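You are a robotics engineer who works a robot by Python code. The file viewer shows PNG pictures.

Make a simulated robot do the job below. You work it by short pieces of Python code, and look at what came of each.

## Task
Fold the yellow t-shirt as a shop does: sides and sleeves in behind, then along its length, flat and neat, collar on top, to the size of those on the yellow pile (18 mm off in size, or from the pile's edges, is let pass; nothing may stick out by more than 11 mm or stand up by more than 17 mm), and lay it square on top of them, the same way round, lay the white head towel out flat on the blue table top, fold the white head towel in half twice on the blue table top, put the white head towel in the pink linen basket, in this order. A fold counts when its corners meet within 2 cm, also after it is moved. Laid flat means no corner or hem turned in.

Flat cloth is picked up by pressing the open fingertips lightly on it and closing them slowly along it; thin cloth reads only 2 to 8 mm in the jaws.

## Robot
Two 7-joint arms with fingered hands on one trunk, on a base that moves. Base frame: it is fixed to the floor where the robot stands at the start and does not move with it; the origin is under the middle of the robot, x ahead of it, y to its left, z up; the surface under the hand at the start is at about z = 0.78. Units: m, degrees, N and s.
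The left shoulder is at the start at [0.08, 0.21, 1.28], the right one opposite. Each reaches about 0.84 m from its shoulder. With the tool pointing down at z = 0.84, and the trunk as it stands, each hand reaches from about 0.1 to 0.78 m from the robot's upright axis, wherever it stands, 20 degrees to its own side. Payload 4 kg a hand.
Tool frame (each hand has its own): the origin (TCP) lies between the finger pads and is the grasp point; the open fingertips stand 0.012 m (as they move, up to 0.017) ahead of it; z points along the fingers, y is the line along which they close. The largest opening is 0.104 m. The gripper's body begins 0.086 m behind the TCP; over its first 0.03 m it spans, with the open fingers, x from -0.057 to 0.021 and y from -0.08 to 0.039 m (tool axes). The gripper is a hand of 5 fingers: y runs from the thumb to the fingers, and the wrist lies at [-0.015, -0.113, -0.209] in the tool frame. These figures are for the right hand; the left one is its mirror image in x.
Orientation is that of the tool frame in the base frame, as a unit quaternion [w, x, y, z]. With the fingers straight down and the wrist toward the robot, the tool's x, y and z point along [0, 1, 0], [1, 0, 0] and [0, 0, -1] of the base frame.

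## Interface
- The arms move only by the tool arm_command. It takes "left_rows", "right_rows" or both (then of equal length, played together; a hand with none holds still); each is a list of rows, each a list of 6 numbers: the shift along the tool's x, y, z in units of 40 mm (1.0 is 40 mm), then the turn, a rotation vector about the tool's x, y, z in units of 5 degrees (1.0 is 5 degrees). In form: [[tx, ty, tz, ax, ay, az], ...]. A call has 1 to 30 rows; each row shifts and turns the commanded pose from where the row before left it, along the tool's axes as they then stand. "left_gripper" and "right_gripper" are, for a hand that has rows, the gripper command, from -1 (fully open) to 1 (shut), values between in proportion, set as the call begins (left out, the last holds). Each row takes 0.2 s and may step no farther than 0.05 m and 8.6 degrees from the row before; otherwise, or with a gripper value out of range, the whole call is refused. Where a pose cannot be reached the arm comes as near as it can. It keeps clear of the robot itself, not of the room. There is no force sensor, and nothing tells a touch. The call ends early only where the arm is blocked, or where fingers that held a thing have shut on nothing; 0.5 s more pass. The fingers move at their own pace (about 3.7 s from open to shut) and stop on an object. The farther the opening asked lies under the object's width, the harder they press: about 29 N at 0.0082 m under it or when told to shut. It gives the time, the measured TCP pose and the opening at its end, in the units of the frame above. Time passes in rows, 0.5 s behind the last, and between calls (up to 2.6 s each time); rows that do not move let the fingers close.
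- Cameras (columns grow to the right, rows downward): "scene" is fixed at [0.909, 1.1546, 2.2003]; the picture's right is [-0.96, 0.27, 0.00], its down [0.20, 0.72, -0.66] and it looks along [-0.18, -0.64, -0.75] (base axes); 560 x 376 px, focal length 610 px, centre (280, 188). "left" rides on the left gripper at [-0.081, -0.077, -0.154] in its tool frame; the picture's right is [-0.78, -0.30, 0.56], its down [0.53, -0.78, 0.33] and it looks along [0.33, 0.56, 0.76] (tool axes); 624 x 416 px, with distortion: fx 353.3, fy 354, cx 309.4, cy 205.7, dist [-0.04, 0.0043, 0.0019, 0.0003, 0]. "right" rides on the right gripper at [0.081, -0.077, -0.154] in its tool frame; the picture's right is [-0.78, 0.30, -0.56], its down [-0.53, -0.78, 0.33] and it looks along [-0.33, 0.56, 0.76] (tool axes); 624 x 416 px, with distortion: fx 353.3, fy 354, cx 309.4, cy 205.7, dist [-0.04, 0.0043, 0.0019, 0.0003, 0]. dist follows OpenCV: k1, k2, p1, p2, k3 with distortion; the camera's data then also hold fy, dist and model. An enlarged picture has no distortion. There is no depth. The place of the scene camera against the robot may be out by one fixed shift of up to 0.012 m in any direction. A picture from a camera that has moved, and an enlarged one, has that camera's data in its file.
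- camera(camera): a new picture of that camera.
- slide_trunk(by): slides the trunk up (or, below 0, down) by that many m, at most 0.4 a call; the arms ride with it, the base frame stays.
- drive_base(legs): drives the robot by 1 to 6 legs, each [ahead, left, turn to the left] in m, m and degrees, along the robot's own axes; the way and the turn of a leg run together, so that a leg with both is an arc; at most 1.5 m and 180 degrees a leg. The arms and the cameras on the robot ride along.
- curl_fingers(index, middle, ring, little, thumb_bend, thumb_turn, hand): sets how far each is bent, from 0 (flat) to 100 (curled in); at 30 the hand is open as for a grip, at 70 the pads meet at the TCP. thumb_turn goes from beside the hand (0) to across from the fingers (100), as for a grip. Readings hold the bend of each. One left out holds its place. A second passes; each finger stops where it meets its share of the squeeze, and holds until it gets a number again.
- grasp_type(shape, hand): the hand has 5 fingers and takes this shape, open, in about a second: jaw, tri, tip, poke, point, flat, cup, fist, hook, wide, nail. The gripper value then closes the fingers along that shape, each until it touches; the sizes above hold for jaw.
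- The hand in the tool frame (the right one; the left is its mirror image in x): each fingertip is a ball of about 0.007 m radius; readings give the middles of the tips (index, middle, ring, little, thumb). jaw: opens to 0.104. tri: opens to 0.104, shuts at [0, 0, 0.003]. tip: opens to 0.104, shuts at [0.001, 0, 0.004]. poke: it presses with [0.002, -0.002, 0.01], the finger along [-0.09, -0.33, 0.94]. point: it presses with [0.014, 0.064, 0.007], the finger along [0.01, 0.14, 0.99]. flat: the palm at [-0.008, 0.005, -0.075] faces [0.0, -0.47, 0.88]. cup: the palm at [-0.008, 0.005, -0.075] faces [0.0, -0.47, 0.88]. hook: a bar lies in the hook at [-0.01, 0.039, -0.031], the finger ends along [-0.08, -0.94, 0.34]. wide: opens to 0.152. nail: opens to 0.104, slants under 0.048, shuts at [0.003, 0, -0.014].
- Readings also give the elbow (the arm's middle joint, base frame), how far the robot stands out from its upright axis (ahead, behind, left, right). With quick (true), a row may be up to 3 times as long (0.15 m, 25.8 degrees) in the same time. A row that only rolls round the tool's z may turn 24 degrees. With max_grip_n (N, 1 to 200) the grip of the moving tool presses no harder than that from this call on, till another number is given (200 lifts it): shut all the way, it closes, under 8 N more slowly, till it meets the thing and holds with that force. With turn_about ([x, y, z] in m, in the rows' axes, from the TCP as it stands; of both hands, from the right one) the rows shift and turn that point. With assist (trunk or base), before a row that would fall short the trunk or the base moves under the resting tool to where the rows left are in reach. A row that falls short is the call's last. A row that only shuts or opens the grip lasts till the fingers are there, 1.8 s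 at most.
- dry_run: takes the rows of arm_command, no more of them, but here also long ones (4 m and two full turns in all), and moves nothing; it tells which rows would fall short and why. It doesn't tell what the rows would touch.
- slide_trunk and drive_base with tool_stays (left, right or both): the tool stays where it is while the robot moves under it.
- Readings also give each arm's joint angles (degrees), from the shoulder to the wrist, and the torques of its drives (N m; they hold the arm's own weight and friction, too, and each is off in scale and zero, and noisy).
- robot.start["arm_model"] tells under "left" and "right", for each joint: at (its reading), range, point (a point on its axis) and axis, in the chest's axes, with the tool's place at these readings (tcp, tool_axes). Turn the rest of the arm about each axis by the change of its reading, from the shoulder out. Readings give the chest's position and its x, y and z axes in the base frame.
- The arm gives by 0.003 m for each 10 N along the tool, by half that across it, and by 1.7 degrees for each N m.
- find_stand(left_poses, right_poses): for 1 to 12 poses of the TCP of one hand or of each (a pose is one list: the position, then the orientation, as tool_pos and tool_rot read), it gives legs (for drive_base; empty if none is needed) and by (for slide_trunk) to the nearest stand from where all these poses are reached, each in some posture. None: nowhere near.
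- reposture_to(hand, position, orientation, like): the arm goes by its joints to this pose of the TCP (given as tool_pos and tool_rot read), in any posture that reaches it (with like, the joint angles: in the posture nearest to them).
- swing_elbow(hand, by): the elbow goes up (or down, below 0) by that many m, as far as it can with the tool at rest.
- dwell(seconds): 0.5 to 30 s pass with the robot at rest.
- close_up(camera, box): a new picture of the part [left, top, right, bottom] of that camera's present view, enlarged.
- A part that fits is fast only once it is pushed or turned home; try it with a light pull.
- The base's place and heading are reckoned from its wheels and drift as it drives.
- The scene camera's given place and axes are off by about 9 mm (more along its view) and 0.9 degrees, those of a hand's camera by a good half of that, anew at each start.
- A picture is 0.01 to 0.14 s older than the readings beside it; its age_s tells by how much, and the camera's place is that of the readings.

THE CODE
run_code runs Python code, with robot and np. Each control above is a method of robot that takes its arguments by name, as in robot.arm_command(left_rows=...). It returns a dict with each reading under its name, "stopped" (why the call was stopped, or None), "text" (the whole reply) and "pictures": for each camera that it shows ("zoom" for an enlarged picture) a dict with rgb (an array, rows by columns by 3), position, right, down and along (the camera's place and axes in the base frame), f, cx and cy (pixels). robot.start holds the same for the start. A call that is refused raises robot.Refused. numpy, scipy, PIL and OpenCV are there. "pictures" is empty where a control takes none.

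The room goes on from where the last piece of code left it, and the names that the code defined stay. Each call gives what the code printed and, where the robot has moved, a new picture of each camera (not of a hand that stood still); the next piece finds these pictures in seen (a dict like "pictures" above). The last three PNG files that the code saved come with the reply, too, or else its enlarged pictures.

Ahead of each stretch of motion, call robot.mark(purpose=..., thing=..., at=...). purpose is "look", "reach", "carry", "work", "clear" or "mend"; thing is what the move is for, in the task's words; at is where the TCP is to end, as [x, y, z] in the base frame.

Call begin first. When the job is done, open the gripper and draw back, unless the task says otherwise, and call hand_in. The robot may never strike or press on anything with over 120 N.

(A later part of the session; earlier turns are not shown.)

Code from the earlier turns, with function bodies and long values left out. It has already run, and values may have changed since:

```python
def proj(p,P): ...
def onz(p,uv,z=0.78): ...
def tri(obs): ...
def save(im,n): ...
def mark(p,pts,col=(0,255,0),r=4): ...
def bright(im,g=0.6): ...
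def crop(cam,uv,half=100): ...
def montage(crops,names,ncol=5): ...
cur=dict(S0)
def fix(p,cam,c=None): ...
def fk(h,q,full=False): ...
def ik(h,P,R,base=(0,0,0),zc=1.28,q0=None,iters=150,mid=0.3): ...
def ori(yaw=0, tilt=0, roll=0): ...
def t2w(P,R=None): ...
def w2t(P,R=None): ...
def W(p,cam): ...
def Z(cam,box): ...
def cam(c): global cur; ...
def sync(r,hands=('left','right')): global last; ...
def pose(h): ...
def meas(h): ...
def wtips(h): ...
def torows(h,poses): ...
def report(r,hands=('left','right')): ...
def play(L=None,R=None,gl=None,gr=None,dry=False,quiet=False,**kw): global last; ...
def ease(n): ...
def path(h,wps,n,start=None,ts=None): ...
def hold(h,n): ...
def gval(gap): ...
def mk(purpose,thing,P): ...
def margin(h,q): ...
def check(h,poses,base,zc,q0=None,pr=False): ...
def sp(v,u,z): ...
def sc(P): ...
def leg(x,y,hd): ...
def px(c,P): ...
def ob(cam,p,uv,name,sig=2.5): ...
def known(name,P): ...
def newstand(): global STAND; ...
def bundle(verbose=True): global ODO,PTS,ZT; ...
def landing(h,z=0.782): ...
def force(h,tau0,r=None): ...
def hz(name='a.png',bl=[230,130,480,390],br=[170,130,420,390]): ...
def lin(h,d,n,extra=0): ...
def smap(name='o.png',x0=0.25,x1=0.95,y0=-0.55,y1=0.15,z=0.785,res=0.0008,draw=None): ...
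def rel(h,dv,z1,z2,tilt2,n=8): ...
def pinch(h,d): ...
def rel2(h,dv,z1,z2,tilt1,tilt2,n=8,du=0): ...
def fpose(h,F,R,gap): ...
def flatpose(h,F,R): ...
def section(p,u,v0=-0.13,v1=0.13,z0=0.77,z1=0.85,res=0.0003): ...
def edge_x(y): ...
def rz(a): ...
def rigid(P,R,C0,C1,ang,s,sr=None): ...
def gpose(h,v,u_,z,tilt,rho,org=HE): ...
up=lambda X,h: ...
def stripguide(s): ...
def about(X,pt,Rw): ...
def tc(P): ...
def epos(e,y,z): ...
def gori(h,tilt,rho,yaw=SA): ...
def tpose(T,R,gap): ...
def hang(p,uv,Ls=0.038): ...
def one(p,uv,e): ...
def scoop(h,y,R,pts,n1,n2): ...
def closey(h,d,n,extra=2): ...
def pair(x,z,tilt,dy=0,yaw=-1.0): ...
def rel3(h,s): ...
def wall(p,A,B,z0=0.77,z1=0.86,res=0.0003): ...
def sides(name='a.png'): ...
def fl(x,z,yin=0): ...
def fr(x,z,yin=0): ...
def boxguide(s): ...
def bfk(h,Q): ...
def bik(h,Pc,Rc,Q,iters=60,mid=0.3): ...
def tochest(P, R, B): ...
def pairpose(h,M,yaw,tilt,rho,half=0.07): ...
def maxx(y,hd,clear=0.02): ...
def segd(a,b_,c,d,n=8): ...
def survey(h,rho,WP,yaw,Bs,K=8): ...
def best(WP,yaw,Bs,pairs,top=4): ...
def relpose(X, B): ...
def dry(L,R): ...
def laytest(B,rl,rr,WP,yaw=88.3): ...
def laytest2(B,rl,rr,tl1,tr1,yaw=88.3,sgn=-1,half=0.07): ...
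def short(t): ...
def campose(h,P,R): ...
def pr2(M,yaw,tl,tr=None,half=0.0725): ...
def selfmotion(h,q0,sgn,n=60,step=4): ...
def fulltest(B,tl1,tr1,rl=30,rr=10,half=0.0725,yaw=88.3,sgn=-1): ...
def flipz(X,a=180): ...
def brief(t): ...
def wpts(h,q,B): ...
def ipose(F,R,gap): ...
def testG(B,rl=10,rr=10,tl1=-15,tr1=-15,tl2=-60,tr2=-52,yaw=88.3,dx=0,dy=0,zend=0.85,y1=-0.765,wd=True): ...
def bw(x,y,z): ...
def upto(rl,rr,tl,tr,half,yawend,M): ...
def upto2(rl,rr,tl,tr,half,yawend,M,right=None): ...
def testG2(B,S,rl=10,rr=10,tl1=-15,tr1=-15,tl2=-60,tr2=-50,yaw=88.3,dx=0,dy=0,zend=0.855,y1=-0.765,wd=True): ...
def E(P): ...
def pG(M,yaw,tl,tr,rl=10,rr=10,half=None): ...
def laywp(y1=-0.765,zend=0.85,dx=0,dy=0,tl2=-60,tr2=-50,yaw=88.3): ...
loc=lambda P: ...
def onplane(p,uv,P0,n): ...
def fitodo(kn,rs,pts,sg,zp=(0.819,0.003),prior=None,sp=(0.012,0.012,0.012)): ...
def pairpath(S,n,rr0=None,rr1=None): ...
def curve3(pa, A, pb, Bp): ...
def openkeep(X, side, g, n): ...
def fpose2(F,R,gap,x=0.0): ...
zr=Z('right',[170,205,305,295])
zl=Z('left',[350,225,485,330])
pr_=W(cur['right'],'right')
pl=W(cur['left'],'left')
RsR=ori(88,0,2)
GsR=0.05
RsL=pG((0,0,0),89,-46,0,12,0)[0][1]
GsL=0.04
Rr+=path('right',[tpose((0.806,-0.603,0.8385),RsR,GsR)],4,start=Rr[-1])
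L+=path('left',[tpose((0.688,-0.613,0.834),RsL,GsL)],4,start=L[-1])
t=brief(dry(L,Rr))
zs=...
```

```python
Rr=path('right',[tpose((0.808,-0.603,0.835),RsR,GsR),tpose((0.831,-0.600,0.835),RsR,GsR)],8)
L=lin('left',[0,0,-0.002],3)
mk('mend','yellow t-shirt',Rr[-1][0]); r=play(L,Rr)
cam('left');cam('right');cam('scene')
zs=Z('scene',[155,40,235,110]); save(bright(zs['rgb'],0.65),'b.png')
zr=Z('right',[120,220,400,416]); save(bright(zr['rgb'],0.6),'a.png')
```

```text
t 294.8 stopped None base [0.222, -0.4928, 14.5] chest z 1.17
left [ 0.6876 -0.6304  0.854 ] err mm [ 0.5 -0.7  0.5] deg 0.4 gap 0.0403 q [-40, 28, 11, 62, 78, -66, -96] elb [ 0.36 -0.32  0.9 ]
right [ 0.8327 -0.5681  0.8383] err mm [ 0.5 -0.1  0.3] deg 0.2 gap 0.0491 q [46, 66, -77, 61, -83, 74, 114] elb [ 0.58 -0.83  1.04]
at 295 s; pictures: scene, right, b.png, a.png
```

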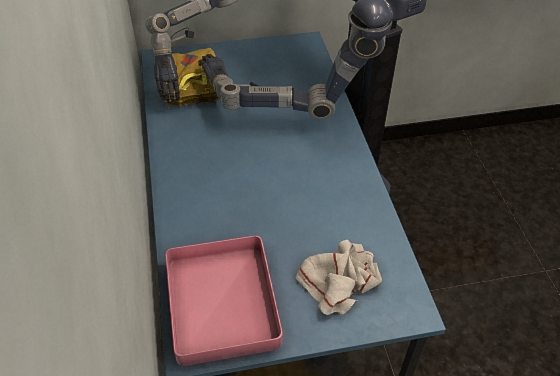

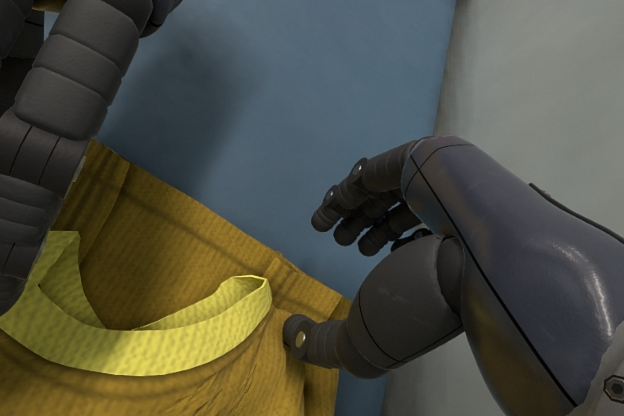

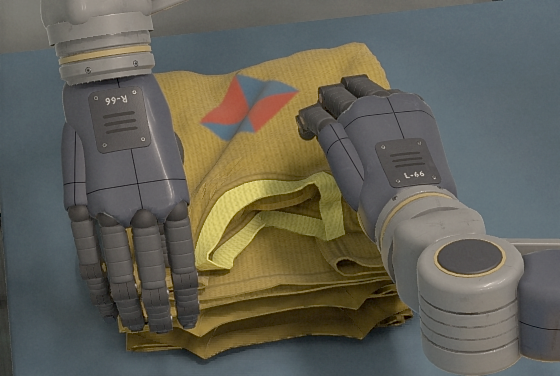

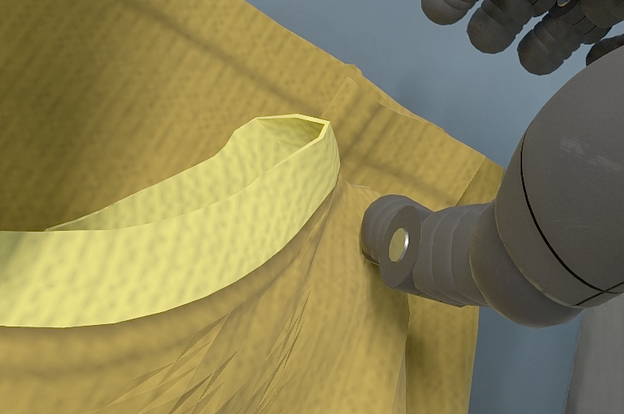

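```python
pr_=W(cur['right'],'right')
for nm,uv in[('panel corner',(278,253)),('hem far corner',(350,299)),('hem far side',(334,410)),('tip R',(268,277)),('shoulder side',(303,400)),('panel L corner',(130,163))]:
    print(nm,[onz(pr_,uv,z)[:2].round(3).tolist() for z in(0.82,0.83,0.84)])
print(pr_['position'])
zs=Z('scene',[158,72,200,108]); save(bright(zs['rgb'],0.55),'b.png')
zl=Z('left',[140,330,280,416]); save(bright(zl['rgb'],0.55),'a.png')
```

```text
panel corner [[0.815, -0.561], [0.811, -0.566], [0.807, -0.571]]
hem far corner [[0.869, -0.565], [0.862, -0.57], [0.856, -0.574]]
hem far side [[0.875, -0.626], [0.868, -0.627], [0.861, -0.628]]
tip R [[0.814, -0.577], [0.81, -0.58], [0.807, -0.584]]
shoulder side [[0.855, -0.627], [0.849, -0.628], [0.843, -0.629]]
panel L corner [[0.724, -0.557], [0.726, -0.562], [0.727, -0.567]]
[ 0.75145549 -0.64441565  0.99507197]
at 295 s; pictures: b.png, a.png
```

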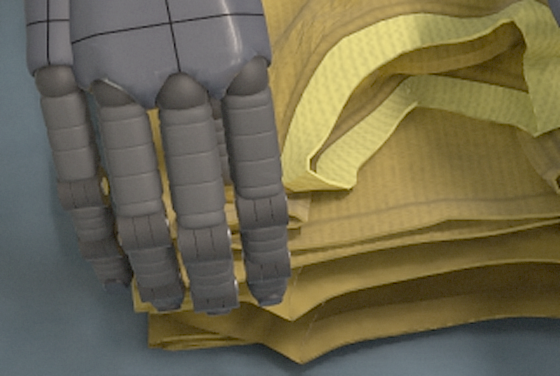

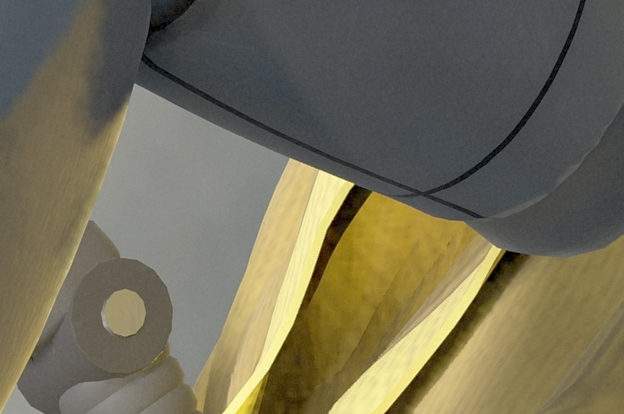

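```python
zr=Z('right',[120,220,400,416])
for nm,o in [('tip R',[(zs,(311,160)),(zr,(330,122))]),('tip R low',[(zs,(314,176)),(zr,(328,124))]),('back corner',[(zs,(356,178)),(zr,(257,117))]),('back corner L',[(zs,(356,178)),(zl,(410,385))]),('V',[(zs,(413,106)),(zl,(500,248))]),('front band',[(zs,(400,45)),(zr,(120,231))])]:
    X,e=tri(o); print(nm,X.round(4),np.round(e,4))
zq=Z('right',[205,255,315,345]); save(bright(zq['rgb'],0.55),'a.png')
zs2=Z('scene',[176,80,198,97]); save(bright(zs2['rgb'],0.6),'b.png')
save(bright(cur['left']['rgb'],0.6),'c.png')
```

```text
tip R [ 0.8032 -0.5873  0.8454] [0.0015 0.0015]
tip R low [ 0.8039 -0.5858  0.8401] [0.0024 0.0024]
back corner [ 0.7896 -0.5894  0.8334] [0.0023 0.0023]
back corner L [ 0.7862 -0.6056  0.822 ] [0.0017 0.0017]
V [ 0.7632 -0.6182  0.8319] [0.004 0.004]
front band [ 0.7679 -0.6254  0.8587] [0.0039 0.0039]
at 295 s; pictures: a.png, b.png, c.png
```

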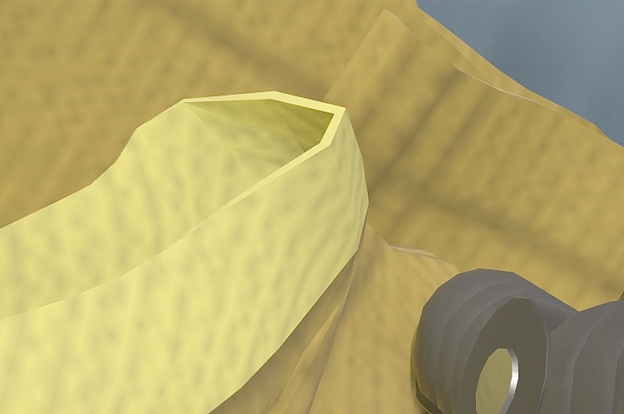

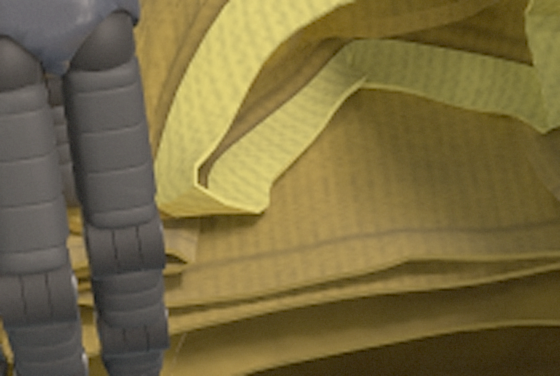

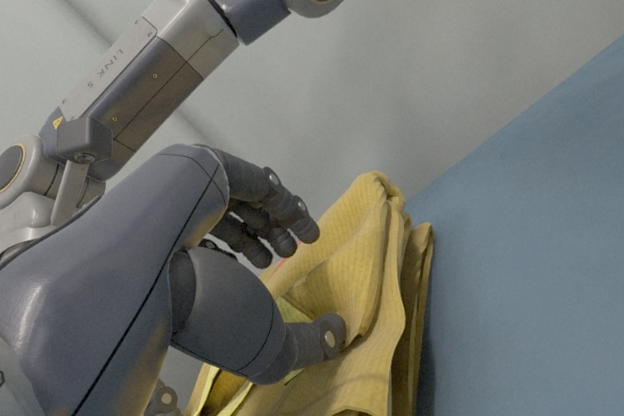

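```python
P,R=pose('right')
Rr=path('right',[(P+[0,0,0.018],R),(np.array([0.815,-0.560,0.895]),ori(88,-25,3))],7)
mk('mend','yellow t-shirt',np.array([0.805,-0.58,0.86])); play(None,Rr,quiet=True)
r=robot.grasp_type(shape='tip',hand='right'); last=r
print(r['right_fingertips'],r['right_bend'],r['right_finger_gap'])
cam('right');cam('scene')
zs=Z('scene',[155,40,235,110]); save(bright(zs['rgb'],0.65),'b.png')
```

```text
[[0.0012, 0.0573, 0.0037], [-0.0085, -0.0028, -0.0427], [-0.0246, -0.008, -0.0522], [-0.0371, -0.0081, -0.0586], [-0.0001, -0.0591, 0.0012]] [30.0, 91.0, 93.0, 94.0, 35.0, 98.0] 0.0965
at 298 s; pictures: scene, right, b.png
```

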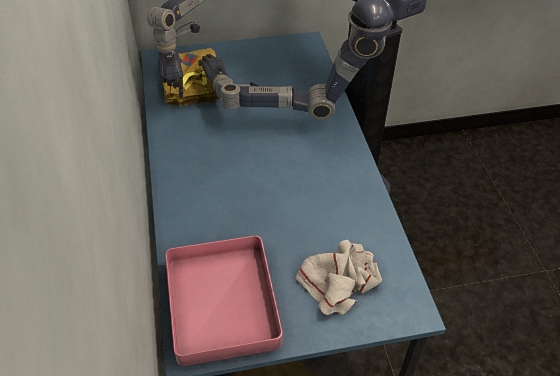

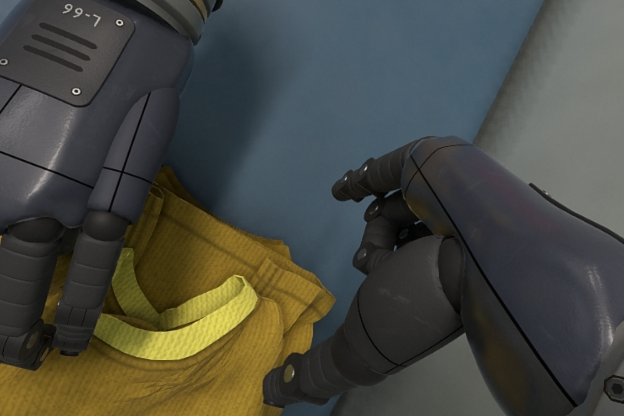

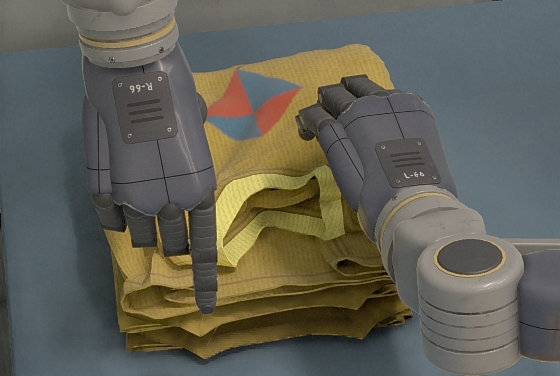

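```python
zq=Z('right',[190,245,340,345]); zs2=Z('scene',[172,76,200,97])
save(bright(zq['rgb'],0.6),'a.png'); save(bright(zs2['rgb'],0.6),'b.png')
zl=Z('left',[150,330,280,416]); save(bright(zl['rgb'],0.55),'c.png')
```

```text
at 301 s; pictures: a.png, b.png, c.png
```

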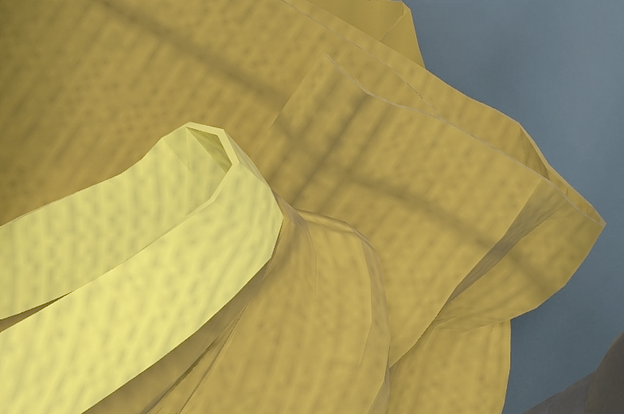

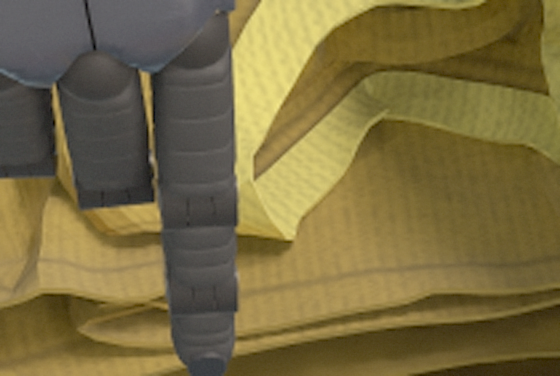

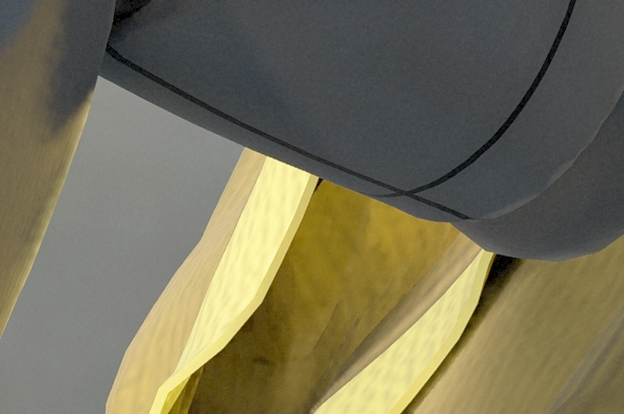

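```python
zs=Z('scene',[155,40,235,110]); pr_=W(cur['right'],'right')
for nm,o in [('low tip',[(zs2,(295,240)),(zq,(190,125))]),('high tip',[(zs2,(254,178)),(zq,(232,165))]),('corner',[(zs2,(100,232)),(zq,(365,238))]),('hem far corner',[(zs,(124,290)),(zq,(605,222))]),('ridge',[(zs2,(40,260)),(zq,(520,215))])]:
    X,e=tri(o); print(nm,X.round(4),np.round(e,4))
for nm,uv in[('hem far corner',(605,222)),('side',(510,330)),('side2',(505,410)),('panel',(330,55)),('pile tip',(405,2))]: print(nm,[onz(zq,uv,z)[:2].round(3).tolist() for z in(0.81,0.82,0.83,0.84)])
print(zq['position'])
```

```text
low tip [ 0.7879 -0.5864  0.8323] [0.0024 0.0024]
high tip [ 0.7939 -0.5875  0.8499] [0.0013 0.0013]
corner [ 0.8261 -0.5913  0.837 ] [0.0017 0.0017]
hem far corner [ 0.8614 -0.5704  0.8399] [0.0001 0.0001]
ridge [ 0.8428 -0.5752  0.8461] [0.0007 0.0007]
hem far corner [[0.877, -0.572], [0.872, -0.571], [0.867, -0.571], [0.861, -0.57]]
side [[0.869, -0.598], [0.864, -0.596], [0.859, -0.595], [0.854, -0.594]]
side2 [[0.876, -0.612], [0.87, -0.61], [0.865, -0.608], [0.86, -0.606]]
panel [[0.812, -0.567], [0.809, -0.567], [0.806, -0.567], [0.803, -0.567]]
pile tip [[0.82, -0.552], [0.817, -0.553], [0.814, -0.553], [0.811, -0.553]]
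[ 0.73936439 -0.56199667  1.07123963]
at 303 s; pictures: 761_zoom.png
```

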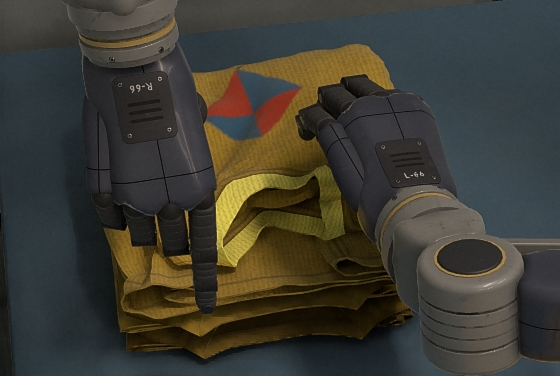

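```python
RtR=ori(85,-48,3); GT=0.036
def ip(F,R,gap): return (np.array(F)-R.apply([0.001,gap/2+0.007,0.006]),R)
P,R=pose('right')
Rr=path('right',[(np.array([0.800,-0.560,0.895]),ori(86,-40,3)),ip((0.783,-0.556,0.856),RtR,GT),ip((0.779,-0.568,0.844),RtR,GT)],12)
Rr+=path('right',[ip((0.779,-0.595,0.8415),RtR,GT),ip((0.783,-0.617,0.841),RtR,GT)],6,start=Rr[-1])
t=brief(dry(hold('left',18),Rr)); print(t)
if t=='OK':
    mk('reach','yellow t-shirt',Rr[-1][0]); r=play(None,Rr,gr=gval(GT))
    print(wtips('right').round(4))
    cam('left');cam('right');cam('scene')
    zs=Z('scene',[155,40,235,110]); save(bright(zs['rgb'],0.65),'b.png')
    zr=Z('right',[170,170,420,340]); save(bright(zr['rgb'],0.6),'a.png')
    zl=Z('left',[130,300,305,416]); save(bright(zl['rgb'],0.55),'c.png')
```

```text
OK
t 309.0 stopped None base [0.222, -0.4928, 14.5] chest z 1.1704
right [ 0.784  -0.6296  0.8637] err mm [ 0.8 -0.3  0.1] deg 0.3 gap 0.0346 q [34, 82, -96, 69, -100, 92, 148] elb [ 0.63 -0.79  1.13]
[[ 0.7848 -0.6159  0.8435]
 [ 0.7979 -0.5994  0.8982]
 [ 0.8144 -0.5964  0.906 ]
 [ 0.8263 -0.5936  0.9097]
 [ 0.7825 -0.6489  0.8809]]
at 309 s; pictures: scene, right, b.png, a.png, c.png
```

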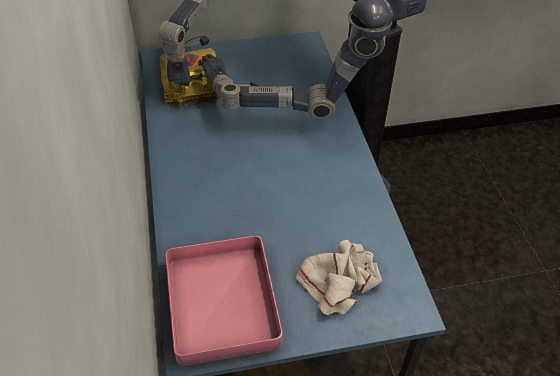

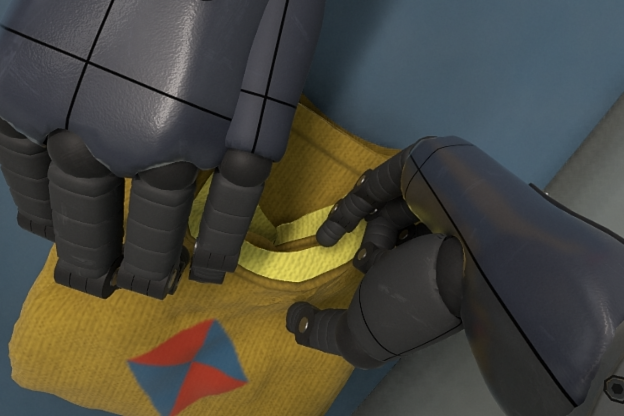

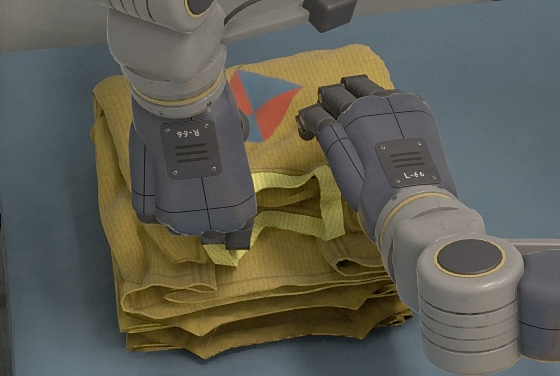

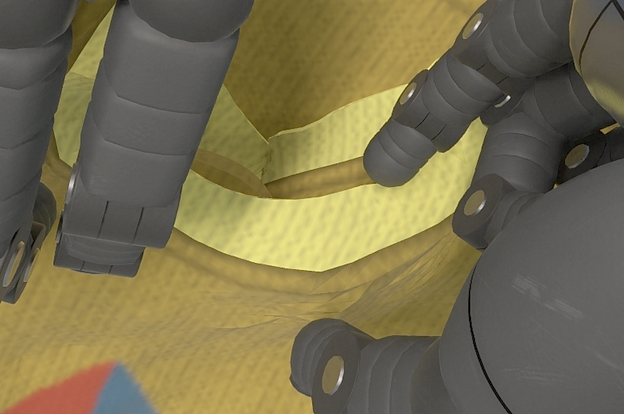

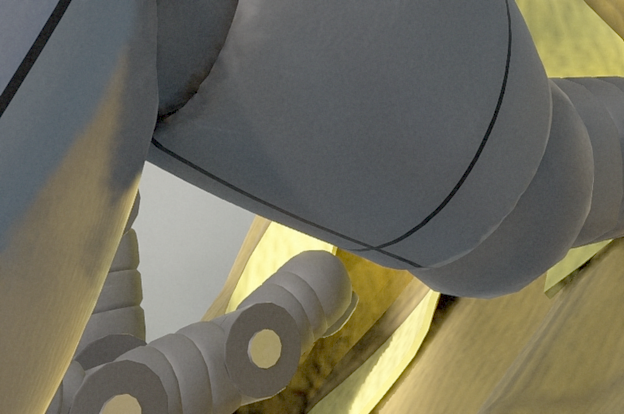

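```python
print(curve3(zr,[(260,198),(310,196),(345,190),(372,183)],zl,[(215,440),(262,305),(300,270),(335,245),(380,180),(400,120)]))
zr2=Z('right',[290,205,365,270]); zl2=Z('left',[190,352,260,410]); save(bright(zr2['rgb'],0.6),'a.png'); save(bright(zl2['rgb'],0.6),'b.png')
print(proj(zr2,wtips('right')[0]),proj(zl2,wtips('right')[0]))
print(curve3(zr,[(275,170),(320,160),(360,155)],zl,[(365,412),(400,350),(438,293)]))
```

```text
[(array([ 0.7608, -0.6345,  0.8518]), 0.0002), (array([ 0.7724, -0.6313,  0.8461]), 0.0), (array([ 0.7797, -0.6267,  0.8445]), 0.0), (array([ 0.7848, -0.6224,  0.8439]), 0.0)]
[296.74016523 199.81128098] [256.85697316 193.00750456]
[(array([ 0.7709, -0.6302,  0.8257]), 0.0077), (array([ 0.7779, -0.6284,  0.8232]), 0.0019), (array([ 0.7863, -0.6246,  0.8212]), 0.0001)]
at 309 s; pictures: a.png, b.png
```

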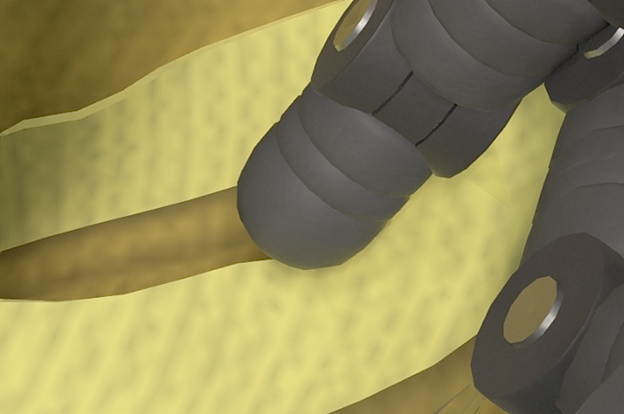

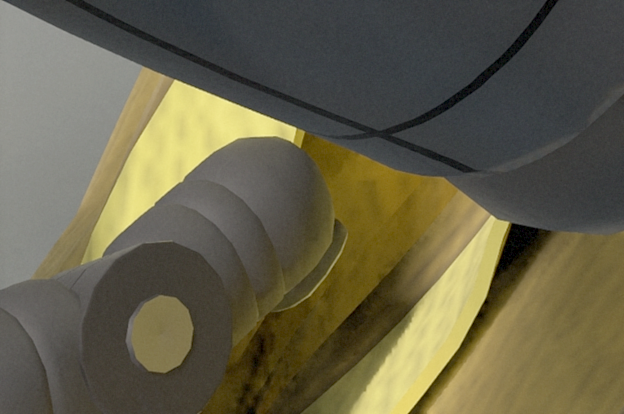

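```python
RtR=ori(85,-41,3); GT=0.040
Rr=path('right',[ip((0.779,-0.611,0.8385),ori(85,-45,3),0.037),ip((0.776,-0.614,0.8305),RtR,GT)],4)
Rr+=path('right',[ip((0.779,-0.626,0.830),RtR,GT),ip((0.789,-0.630,0.832),RtR,GT)],5,start=Rr[-1])
t=brief(dry(hold('left',9),Rr)); print(t)
if t=='OK':
    mk('reach','yellow t-shirt',Rr[-1][0]); r=play(None,Rr,gr=gval(GT))
    print(wtips('right').round(4))
    cam('left');cam('right');cam('scene')
    zs=Z('scene',[155,40,235,110]); save(bright(zs['rgb'],0.65),'b.png')
    zr=Z('right',[170,170,420,340]); save(bright(zr['rgb'],0.6),'a.png')
    zl=Z('left',[130,300,305,416]); save(bright(zl['rgb'],0.55),'c.png')
```

```text
OK
t 311.2 stopped None base [0.222, -0.4928, 14.5] chest z 1.1704
right [ 0.7894 -0.6461  0.8543] err mm [0.6 0.4 0.1] deg 0.3 gap 0.0394 q [41, 81, -94, 71, -98, 87, 143] elb [ 0.61 -0.82  1.12]
[[ 0.7908 -0.6287  0.8334]
 [ 0.803  -0.6201  0.8922]
 [ 0.8194 -0.618   0.9004]
 [ 0.8313 -0.6156  0.9045]
 [ 0.7872 -0.6692  0.8707]]
at 312 s; pictures: scene, right, b.png, a.png, c.png
```

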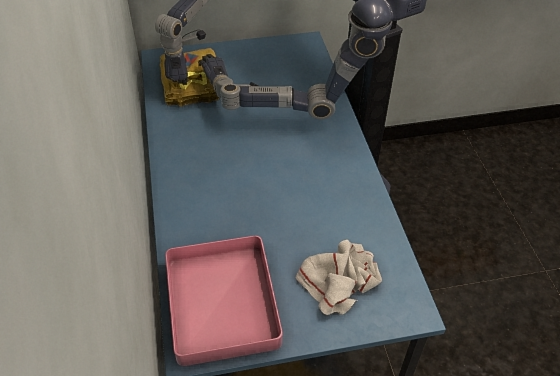

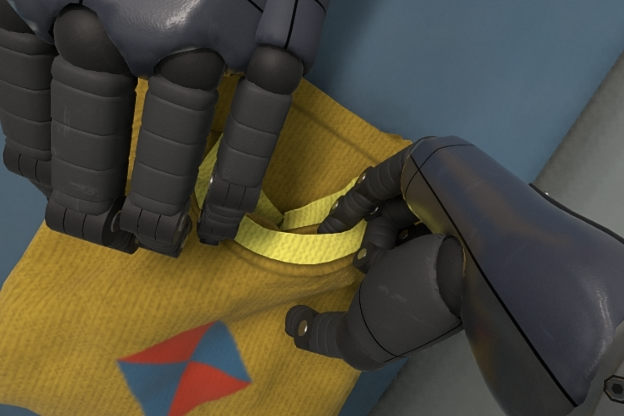

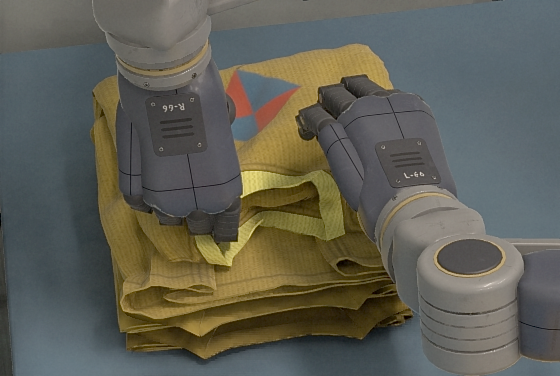

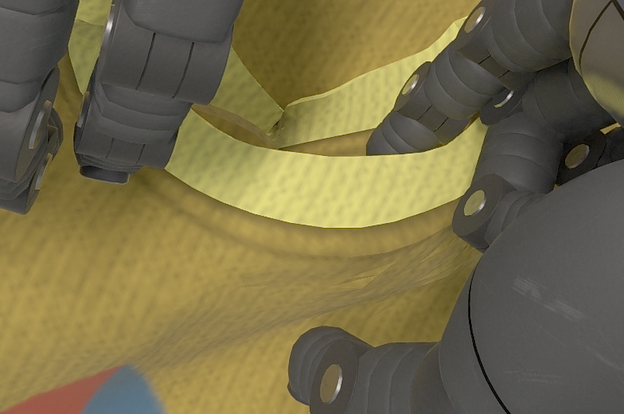

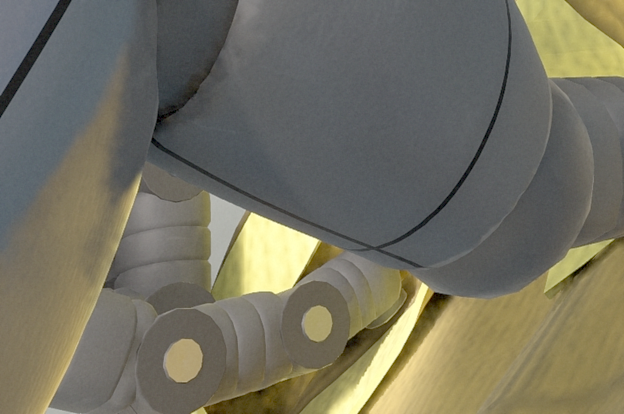

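```python
Rr=path('right',[ip((0.797,-0.630,0.8355),RtR,GT),ip((0.806,-0.628,0.840),ori(87,-46,3),GT)],5)
mk('reach','yellow t-shirt',Rr[-1][0]); play(None,Rr,quiet=True)
Rr=closey('right',-0.019,8,2); r=play(None,Rr,gr=1,max_grip_n=9)
print(wtips('right').round(4),r['right_bend'])
cam('left');cam('right');cam('scene')
zs=Z('scene',[155,40,235,110]); save(bright(zs['rgb'],0.65),'b.png')
zr=Z('right',[170,200,420,370]); save(bright(zr['rgb'],0.6),'a.png')
zl=Z('left',[130,300,305,416]); save(bright(zl['rgb'],0.55),'c.png')
```

```text
t 315.6 stopped None base [0.222, -0.4928, 14.5] chest z 1.1704
right [ 0.8078 -0.6297  0.8497] err mm [ 0.6 -0.4 -0.2] deg 0.3 gap 0.0 q [33, 81, -96, 63, -100, 88, 141] elb [ 0.63 -0.78  1.13]
[[ 0.8069 -0.628   0.8406]
 [ 0.8209 -0.5964  0.8882]
 [ 0.838  -0.595   0.8952]
 [ 0.8492 -0.5922  0.8999]
 [ 0.8071 -0.6393  0.8517]] [65.0, 96.0, 97.0, 98.0, 70.0, 100.0]
at 316 s; pictures: scene, right, b.png, a.png, c.png
```

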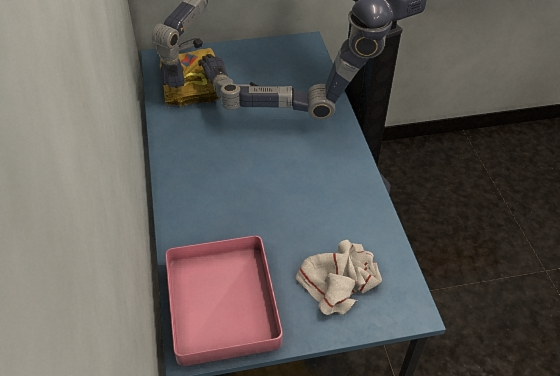

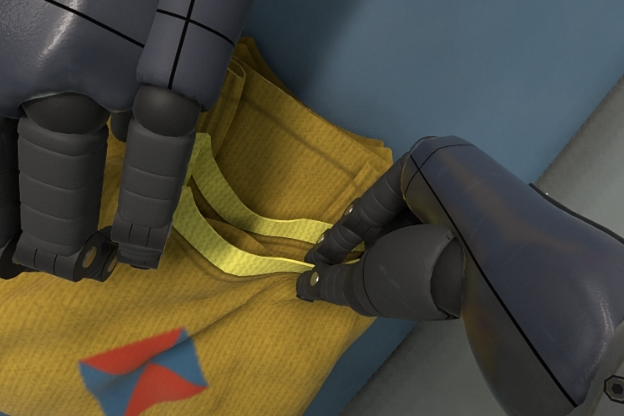

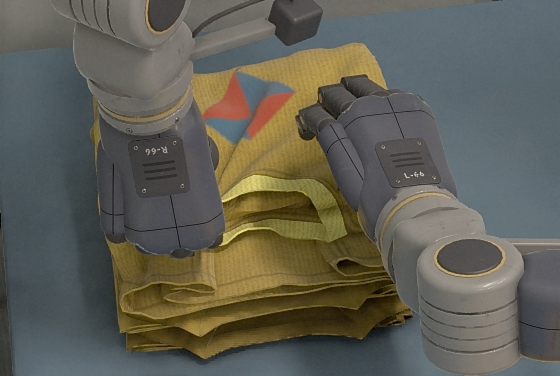

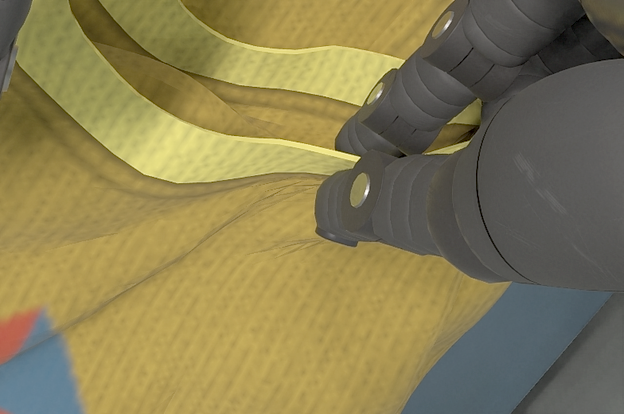

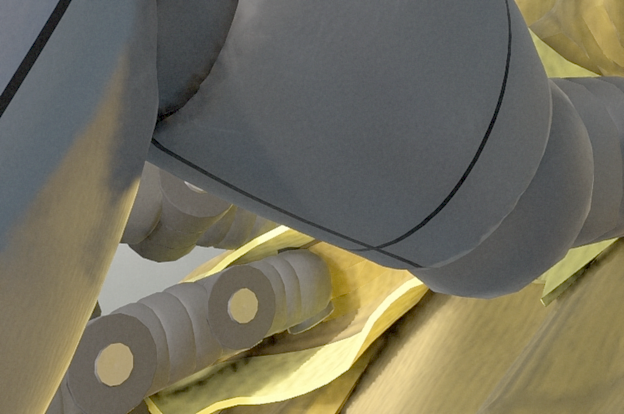

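```python
zs2=Z('scene',[183,66,211,90]); zq=Z('right',[160,130,340,290]); save(bright(zs2['rgb'],0.6),'a.png'); save(bright(zq['rgb'],0.6),'b.png')
RnL=pG((0,0,0),89,-44,0,28,0)[0][1]; GN=0.04
L=path('left',[tpose((0.692,-0.610,0.852),RsL,GsL),tpose((0.715,-0.598,0.862),pG((0,0,0),89,-45,0,20,0)[0][1],GN),tpose((0.738,-0.598,0.852),RnL,GN)],8)
t=brief(dry(L,hold('right',8))); print(t)
if t=='OK':
    mk('reach','yellow t-shirt',L[-1][0]); r=play(L,None)
    cam('left');cam('right');cam('scene')
    zl=Z('left',[260,220,480,370]); save(bright(zl['rgb'],0.6),'c.png')
```

```text
OK
t 318.2 stopped None base [0.222, -0.4928, 14.5] chest z 1.1704
left [ 0.7371 -0.6157  0.8732] err mm [ 0.8 -0.2  0.5] deg 0.2 gap 0.0401 q [-40, 27, 12, 67, 76, -55, -102] elb [ 0.35 -0.32  0.9 ]
at 318 s; pictures: scene, left, a.png, b.png, c.png
```

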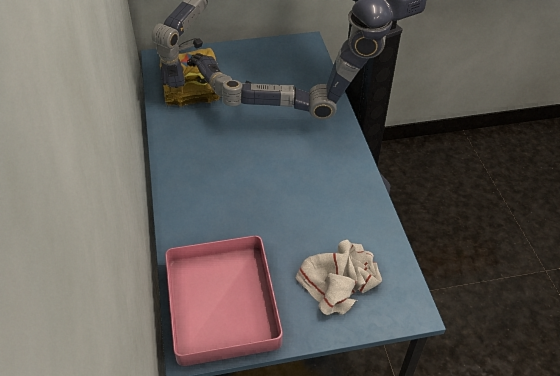

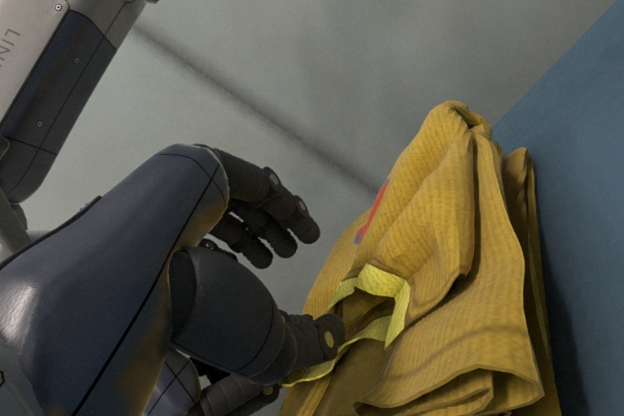

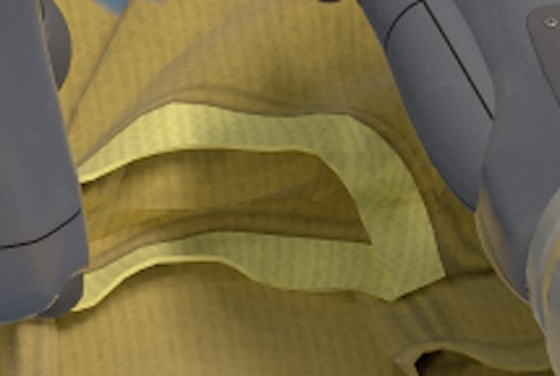

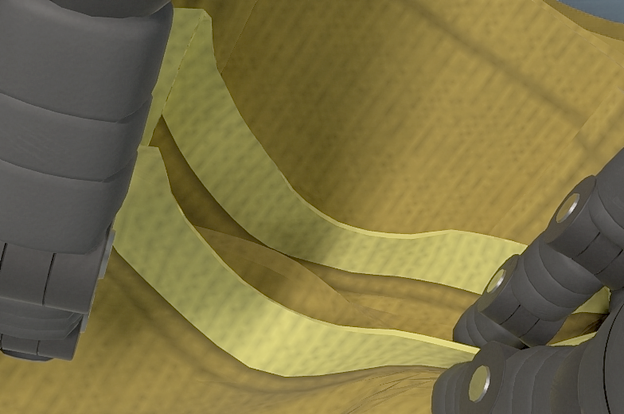

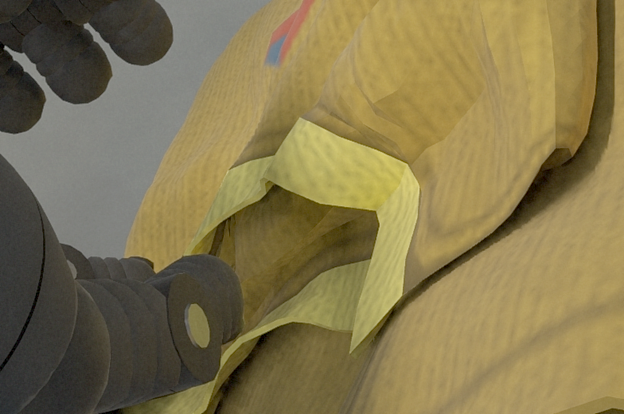

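```python
for nm,o in [('tip L',[(zs2,(392,299)),(zl,(351,352))]),('band corner',[(zs2,(318,152)),(zl,(265,177))]),('band corner r',[(zs2,(318,152)),(zq,(157,148))]),('band low',[(zs2,(370,232)),(zl,(377,210))]),('outer kink',[(zs2,(345,113)),(zl,(300,119))]),('back inner',[(zs2,(372,243)),(zl,(369,262))])]:
    X,e=tri(o); print(nm,X.round(4),np.round(e,4))
print('front edge',curve3(zq,[(190,218),(240,280),(310,317),(400,333)],zs2,[(318,152),(250,150),(180,150),(130,163),(80,182)]))
print('back edge',curve3(zq,[(230,90),(290,185),(350,225),(450,231)],zs2,[(385,297),(350,290),(270,288),(230,265),(170,260),(120,285),(85,308)]))
print('back seam',curve3(zq,[(180,150),(230,215),(300,260),(420,282)],zs2,[(372,243),(300,238),(220,232),(160,242),(90,272)]))
```

```text
tip L [ 0.7221 -0.5946  0.8312] [0.0019 0.0019]
band corner [ 0.7323 -0.6261  0.8523] [0.0012 0.0012]
band corner r [ 0.7315 -0.6168  0.8607] [0.0014 0.0014]
band low [ 0.7222 -0.6244  0.8312] [0.0007 0.0007]
outer kink [ 0.7242 -0.6378  0.8527] [0.0017 0.0017]
back inner [ 0.7233 -0.6153  0.8316] [0.0022 0.0022]
front edge [(array([ 0.7408, -0.6276,  0.8547]), 0.0), (array([ 0.7547, -0.6354,  0.8517]), 0.0001), (array([ 0.77  , -0.6358,  0.8519]), 0.0), (array([ 0.7867, -0.6298,  0.853 ]), 0.0004)]
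back edge [(array([ 0.7361, -0.6091,  0.8281]), 0.0001), (array([ 0.756 , -0.6202,  0.8305]), 0.0), (array([ 0.771 , -0.6211,  0.8328]), 0.0001), (array([ 0.7906, -0.6121,  0.8311]), 0.0003)]
back seam [(array([ 0.7333, -0.6248,  0.83  ]), 0.0001), (array([ 0.7485, -0.633 ,  0.8282]), 0.0001), (array([ 0.7663, -0.6347,  0.8288]), 0.0), (array([ 0.789 , -0.6243,  0.8326]), 0.002)]
at 318 s; pictures: none, as the robot has not moved
```

```python
L=path('left',[tpose((0.739,-0.612,0.8415),RnL,GN),tpose((0.738,-0.632,0.8395),RnL,GN),tpose((0.734,-0.642,0.841),RnL,GN)],8)
t=brief(dry(L,hold('right',8))); print(t)
mk('reach','yellow t-shirt',L[-1][0]); r=play(L,None)
print(wtips('left').round(4))
cam('left');cam('right');cam('scene')
zl=Z('left',[260,220,480,370]); save(bright(zl['rgb'],0.6),'c.png')
```

```text
OK
t 320.0 stopped None base [0.222, -0.4928, 14.5] chest z 1.1704
left [ 0.7325 -0.6598  0.8615] err mm [ 0.2 -0.3 -0.2] deg 0.2 gap 0.0403 q [-45, 29, 11, 61, 78, -49, -105] elb [ 0.36 -0.34  0.9 ]
[[ 0.7286 -0.6839  0.8752]
 [ 0.7436 -0.678   0.8818]
 [ 0.7558 -0.6705  0.8895]
 [ 0.7646 -0.6605  0.9037]
 [ 0.7341 -0.6418  0.8402]]
at 320 s; pictures: scene, left, c.png
```

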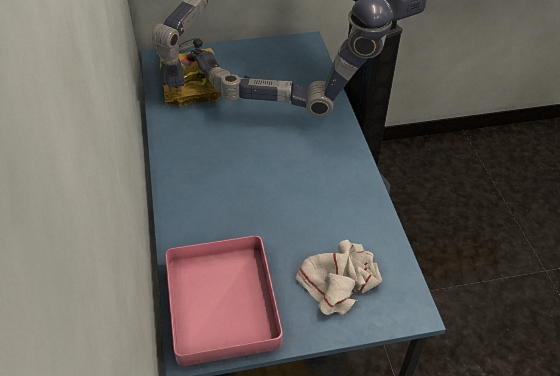

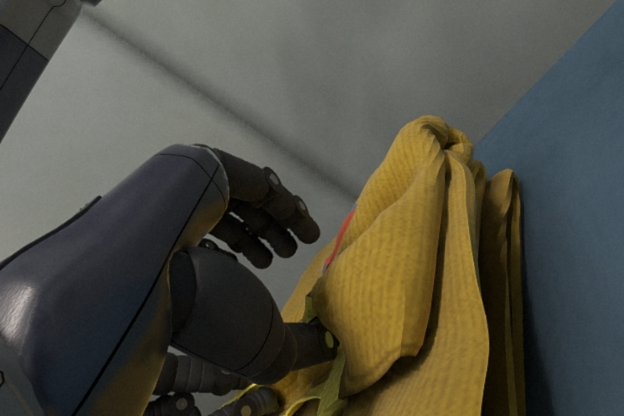

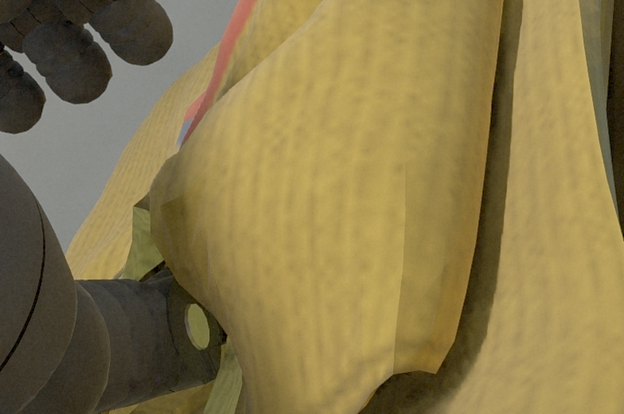

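```python
L=closey('left',0.0195,8,2); L=[(P+np.array([-0.003,0,0.006])*min(1,(i+1)/4),R) for i,(P,R) in enumerate(L)]
mk('reach','yellow t-shirt',L[-1][0]); r=play(L,None,gl=1,max_grip_n=9)
print(wtips('left').round(4),r['left_bend'])
s0=Z('scene',[155,40,235,110])
Pl,Rl=pose('left'); Pr,Rr_=pose('right')
L=path('left',[(Pl+[-0.008,0.006,0.008],Rl),(Pl+[-0.014,0.020,0.008],Rl)],7)
Rr=path('right',[(Pr+[0,0.006,0.012],Rr_),(Pr+[0,0.020,0.013],Rr_)],7)
t=brief(dry(L,Rr)); print(t)
mk('work','yellow t-shirt',Rr[-1][0]); r=play(L,Rr)
cam('left');cam('right');cam('scene')
s1=Z('scene',[155,40,235,110]); save(np.vstack([bright(s0['rgb'],0.7),bright(s1['rgb'],0.7)]),'a.png')
```

```text
t 322.4 stopped None base [0.222, -0.4928, 14.5] chest z 1.1704
left [ 0.7298 -0.646   0.854 ] err mm [ 0.3 -0.5 -0.1] deg 0.2 gap 0.0 q [-44, 28, 11, 62, 78, -50, -106] elb [ 0.35 -0.33  0.9 ]
[[ 0.7256 -0.6532  0.8515]
 [ 0.7416 -0.6478  0.8576]
 [ 0.7539 -0.6367  0.8625]
 [ 0.762  -0.6256  0.8761]
 [ 0.7326 -0.6431  0.8473]] [70.0, 71.0, 72.0, 72.0, 70.0, 100.0]
OK
t 324.3 stopped None base [0.222, -0.4928, 14.5] chest z 1.1704
left [ 0.7159 -0.6254  0.8622] err mm [0.4 0.2 0.1] deg 0.3 gap 0.0 q [-43, 24, 11, 69, 77, -52, -103] elb [ 0.33 -0.32  0.89]
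right [ 0.8077 -0.6094  0.8627] err mm [ 0.5 -0.1 -0.2] deg 0.3 gap 0.0 q [30, 82, -95, 62, -99, 90, 143] elb [ 0.64 -0.77  1.13]
at 325 s; pictures: scene, right, left, a.png
```

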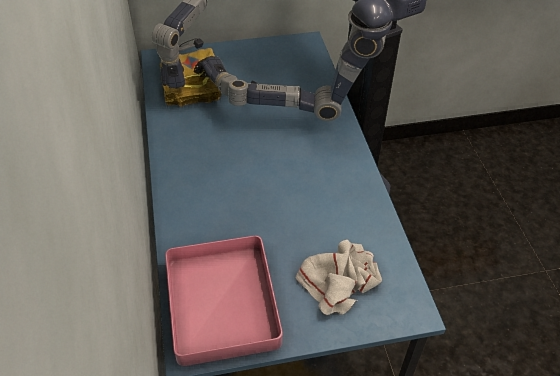

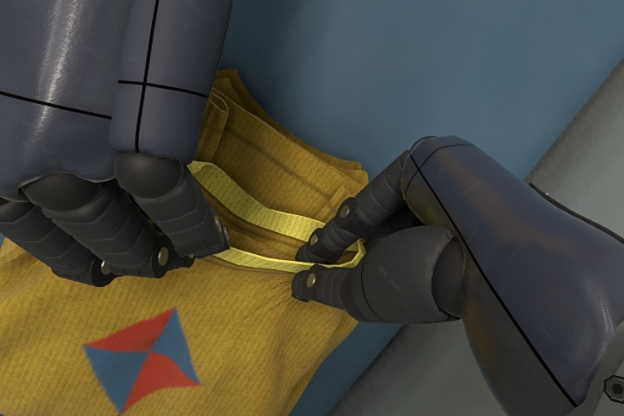

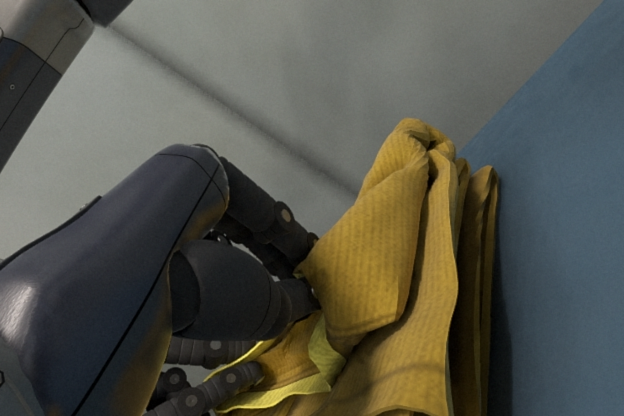

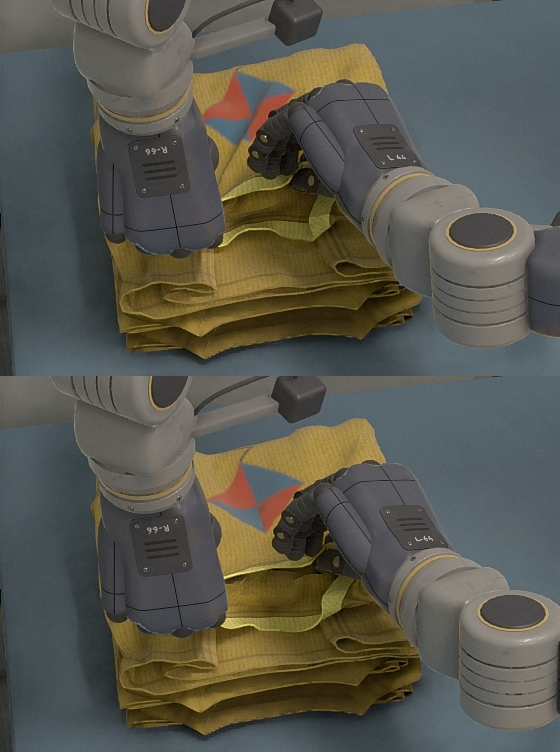

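```python
zs=Z('scene',[158,42,226,88]); save(bright(zs['rgb'],0.65),'a.png')
zl=Z('left',[330,100,520,260]); save(bright(zl['rgb'],0.6),'b.png')
zl2=Z('left',[200,280,480,416]); save(bright(zl2['rgb'],0.6),'c.png'); print(zl['position'])
```

```text
[ 0.57218634 -0.49941369  0.88132114]
at 325 s; pictures: a.png, b.png, c.png
```

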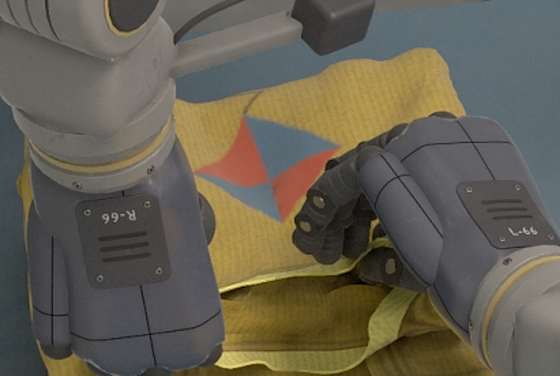

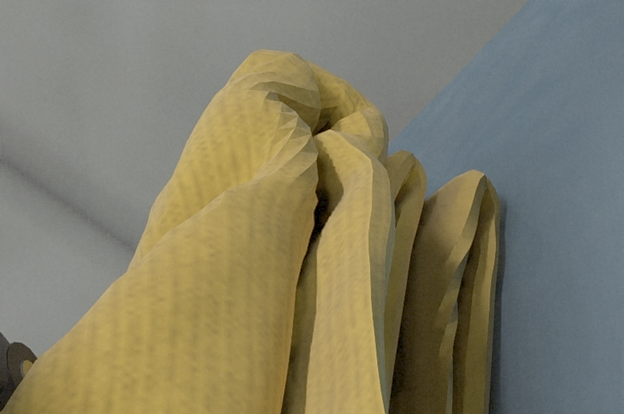

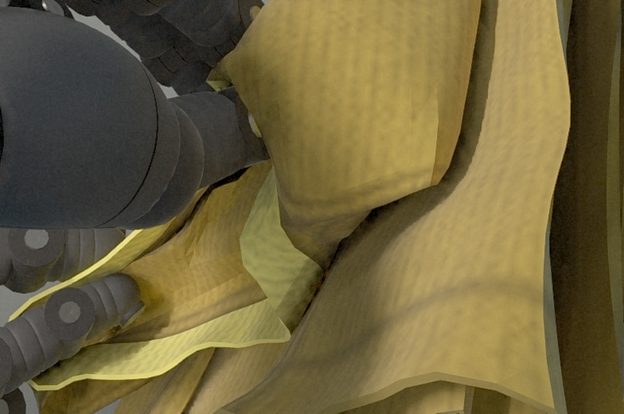

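```python
X=pose('left'); L2=openkeep(X,-1,0.028,5)
RmL=pG((0,0,0),89,-50,0,24,0)[0][1]
L3=path('left',[tpose((0.729,-0.603,0.857),RnL,0.028),tpose((0.738,-0.572,0.855),RmL,0.028),tpose((0.742,-0.565,0.849),RmL,0.028)],9,start=L2[-1])
Pr,Rr_=pose('right')
Rr=hold('right',8)+path('right',[(Pr+[0.004,-0.004,0.022],Rr_),(Pr+[0.006,-0.011,0.046],ori(87,-42,3))],6)
t=brief(dry(L2+L3,Rr)); print(t)
if t=='OK':
    mk('mend','yellow t-shirt',L3[-1][0]); r=play(L2+L3,Rr,gl=gval(0.028))
    cam('left');cam('right');cam('scene')
    zs=Z('scene',[158,48,226,98]); save(bright(zs['rgb'],0.65),'a.png')
    zl=Z('left',[200,190,540,416]); save(bright(zl['rgb'],0.6),'b.png')
```

```text
OK
t 327.8 stopped None base [0.222, -0.4928, 14.5] chest z 1.1704
left [ 0.7407 -0.5767  0.867 ] err mm [ 0.1 -0.4  0.2] deg 0.2 gap 0.0299 q [-35, 28, 14, 61, 83, -65, -107] elb [ 0.36 -0.31  0.9 ]
right [ 0.8137 -0.6203  0.9085] err mm [ 0.5  0.  -0.4] deg 0.4 gap 0.0 q [34, 86, -91, 64, -95, 93, 140] elb [ 0.63 -0.79  1.15]
at 328 s; pictures: scene, right, left, a.png, b.png
```

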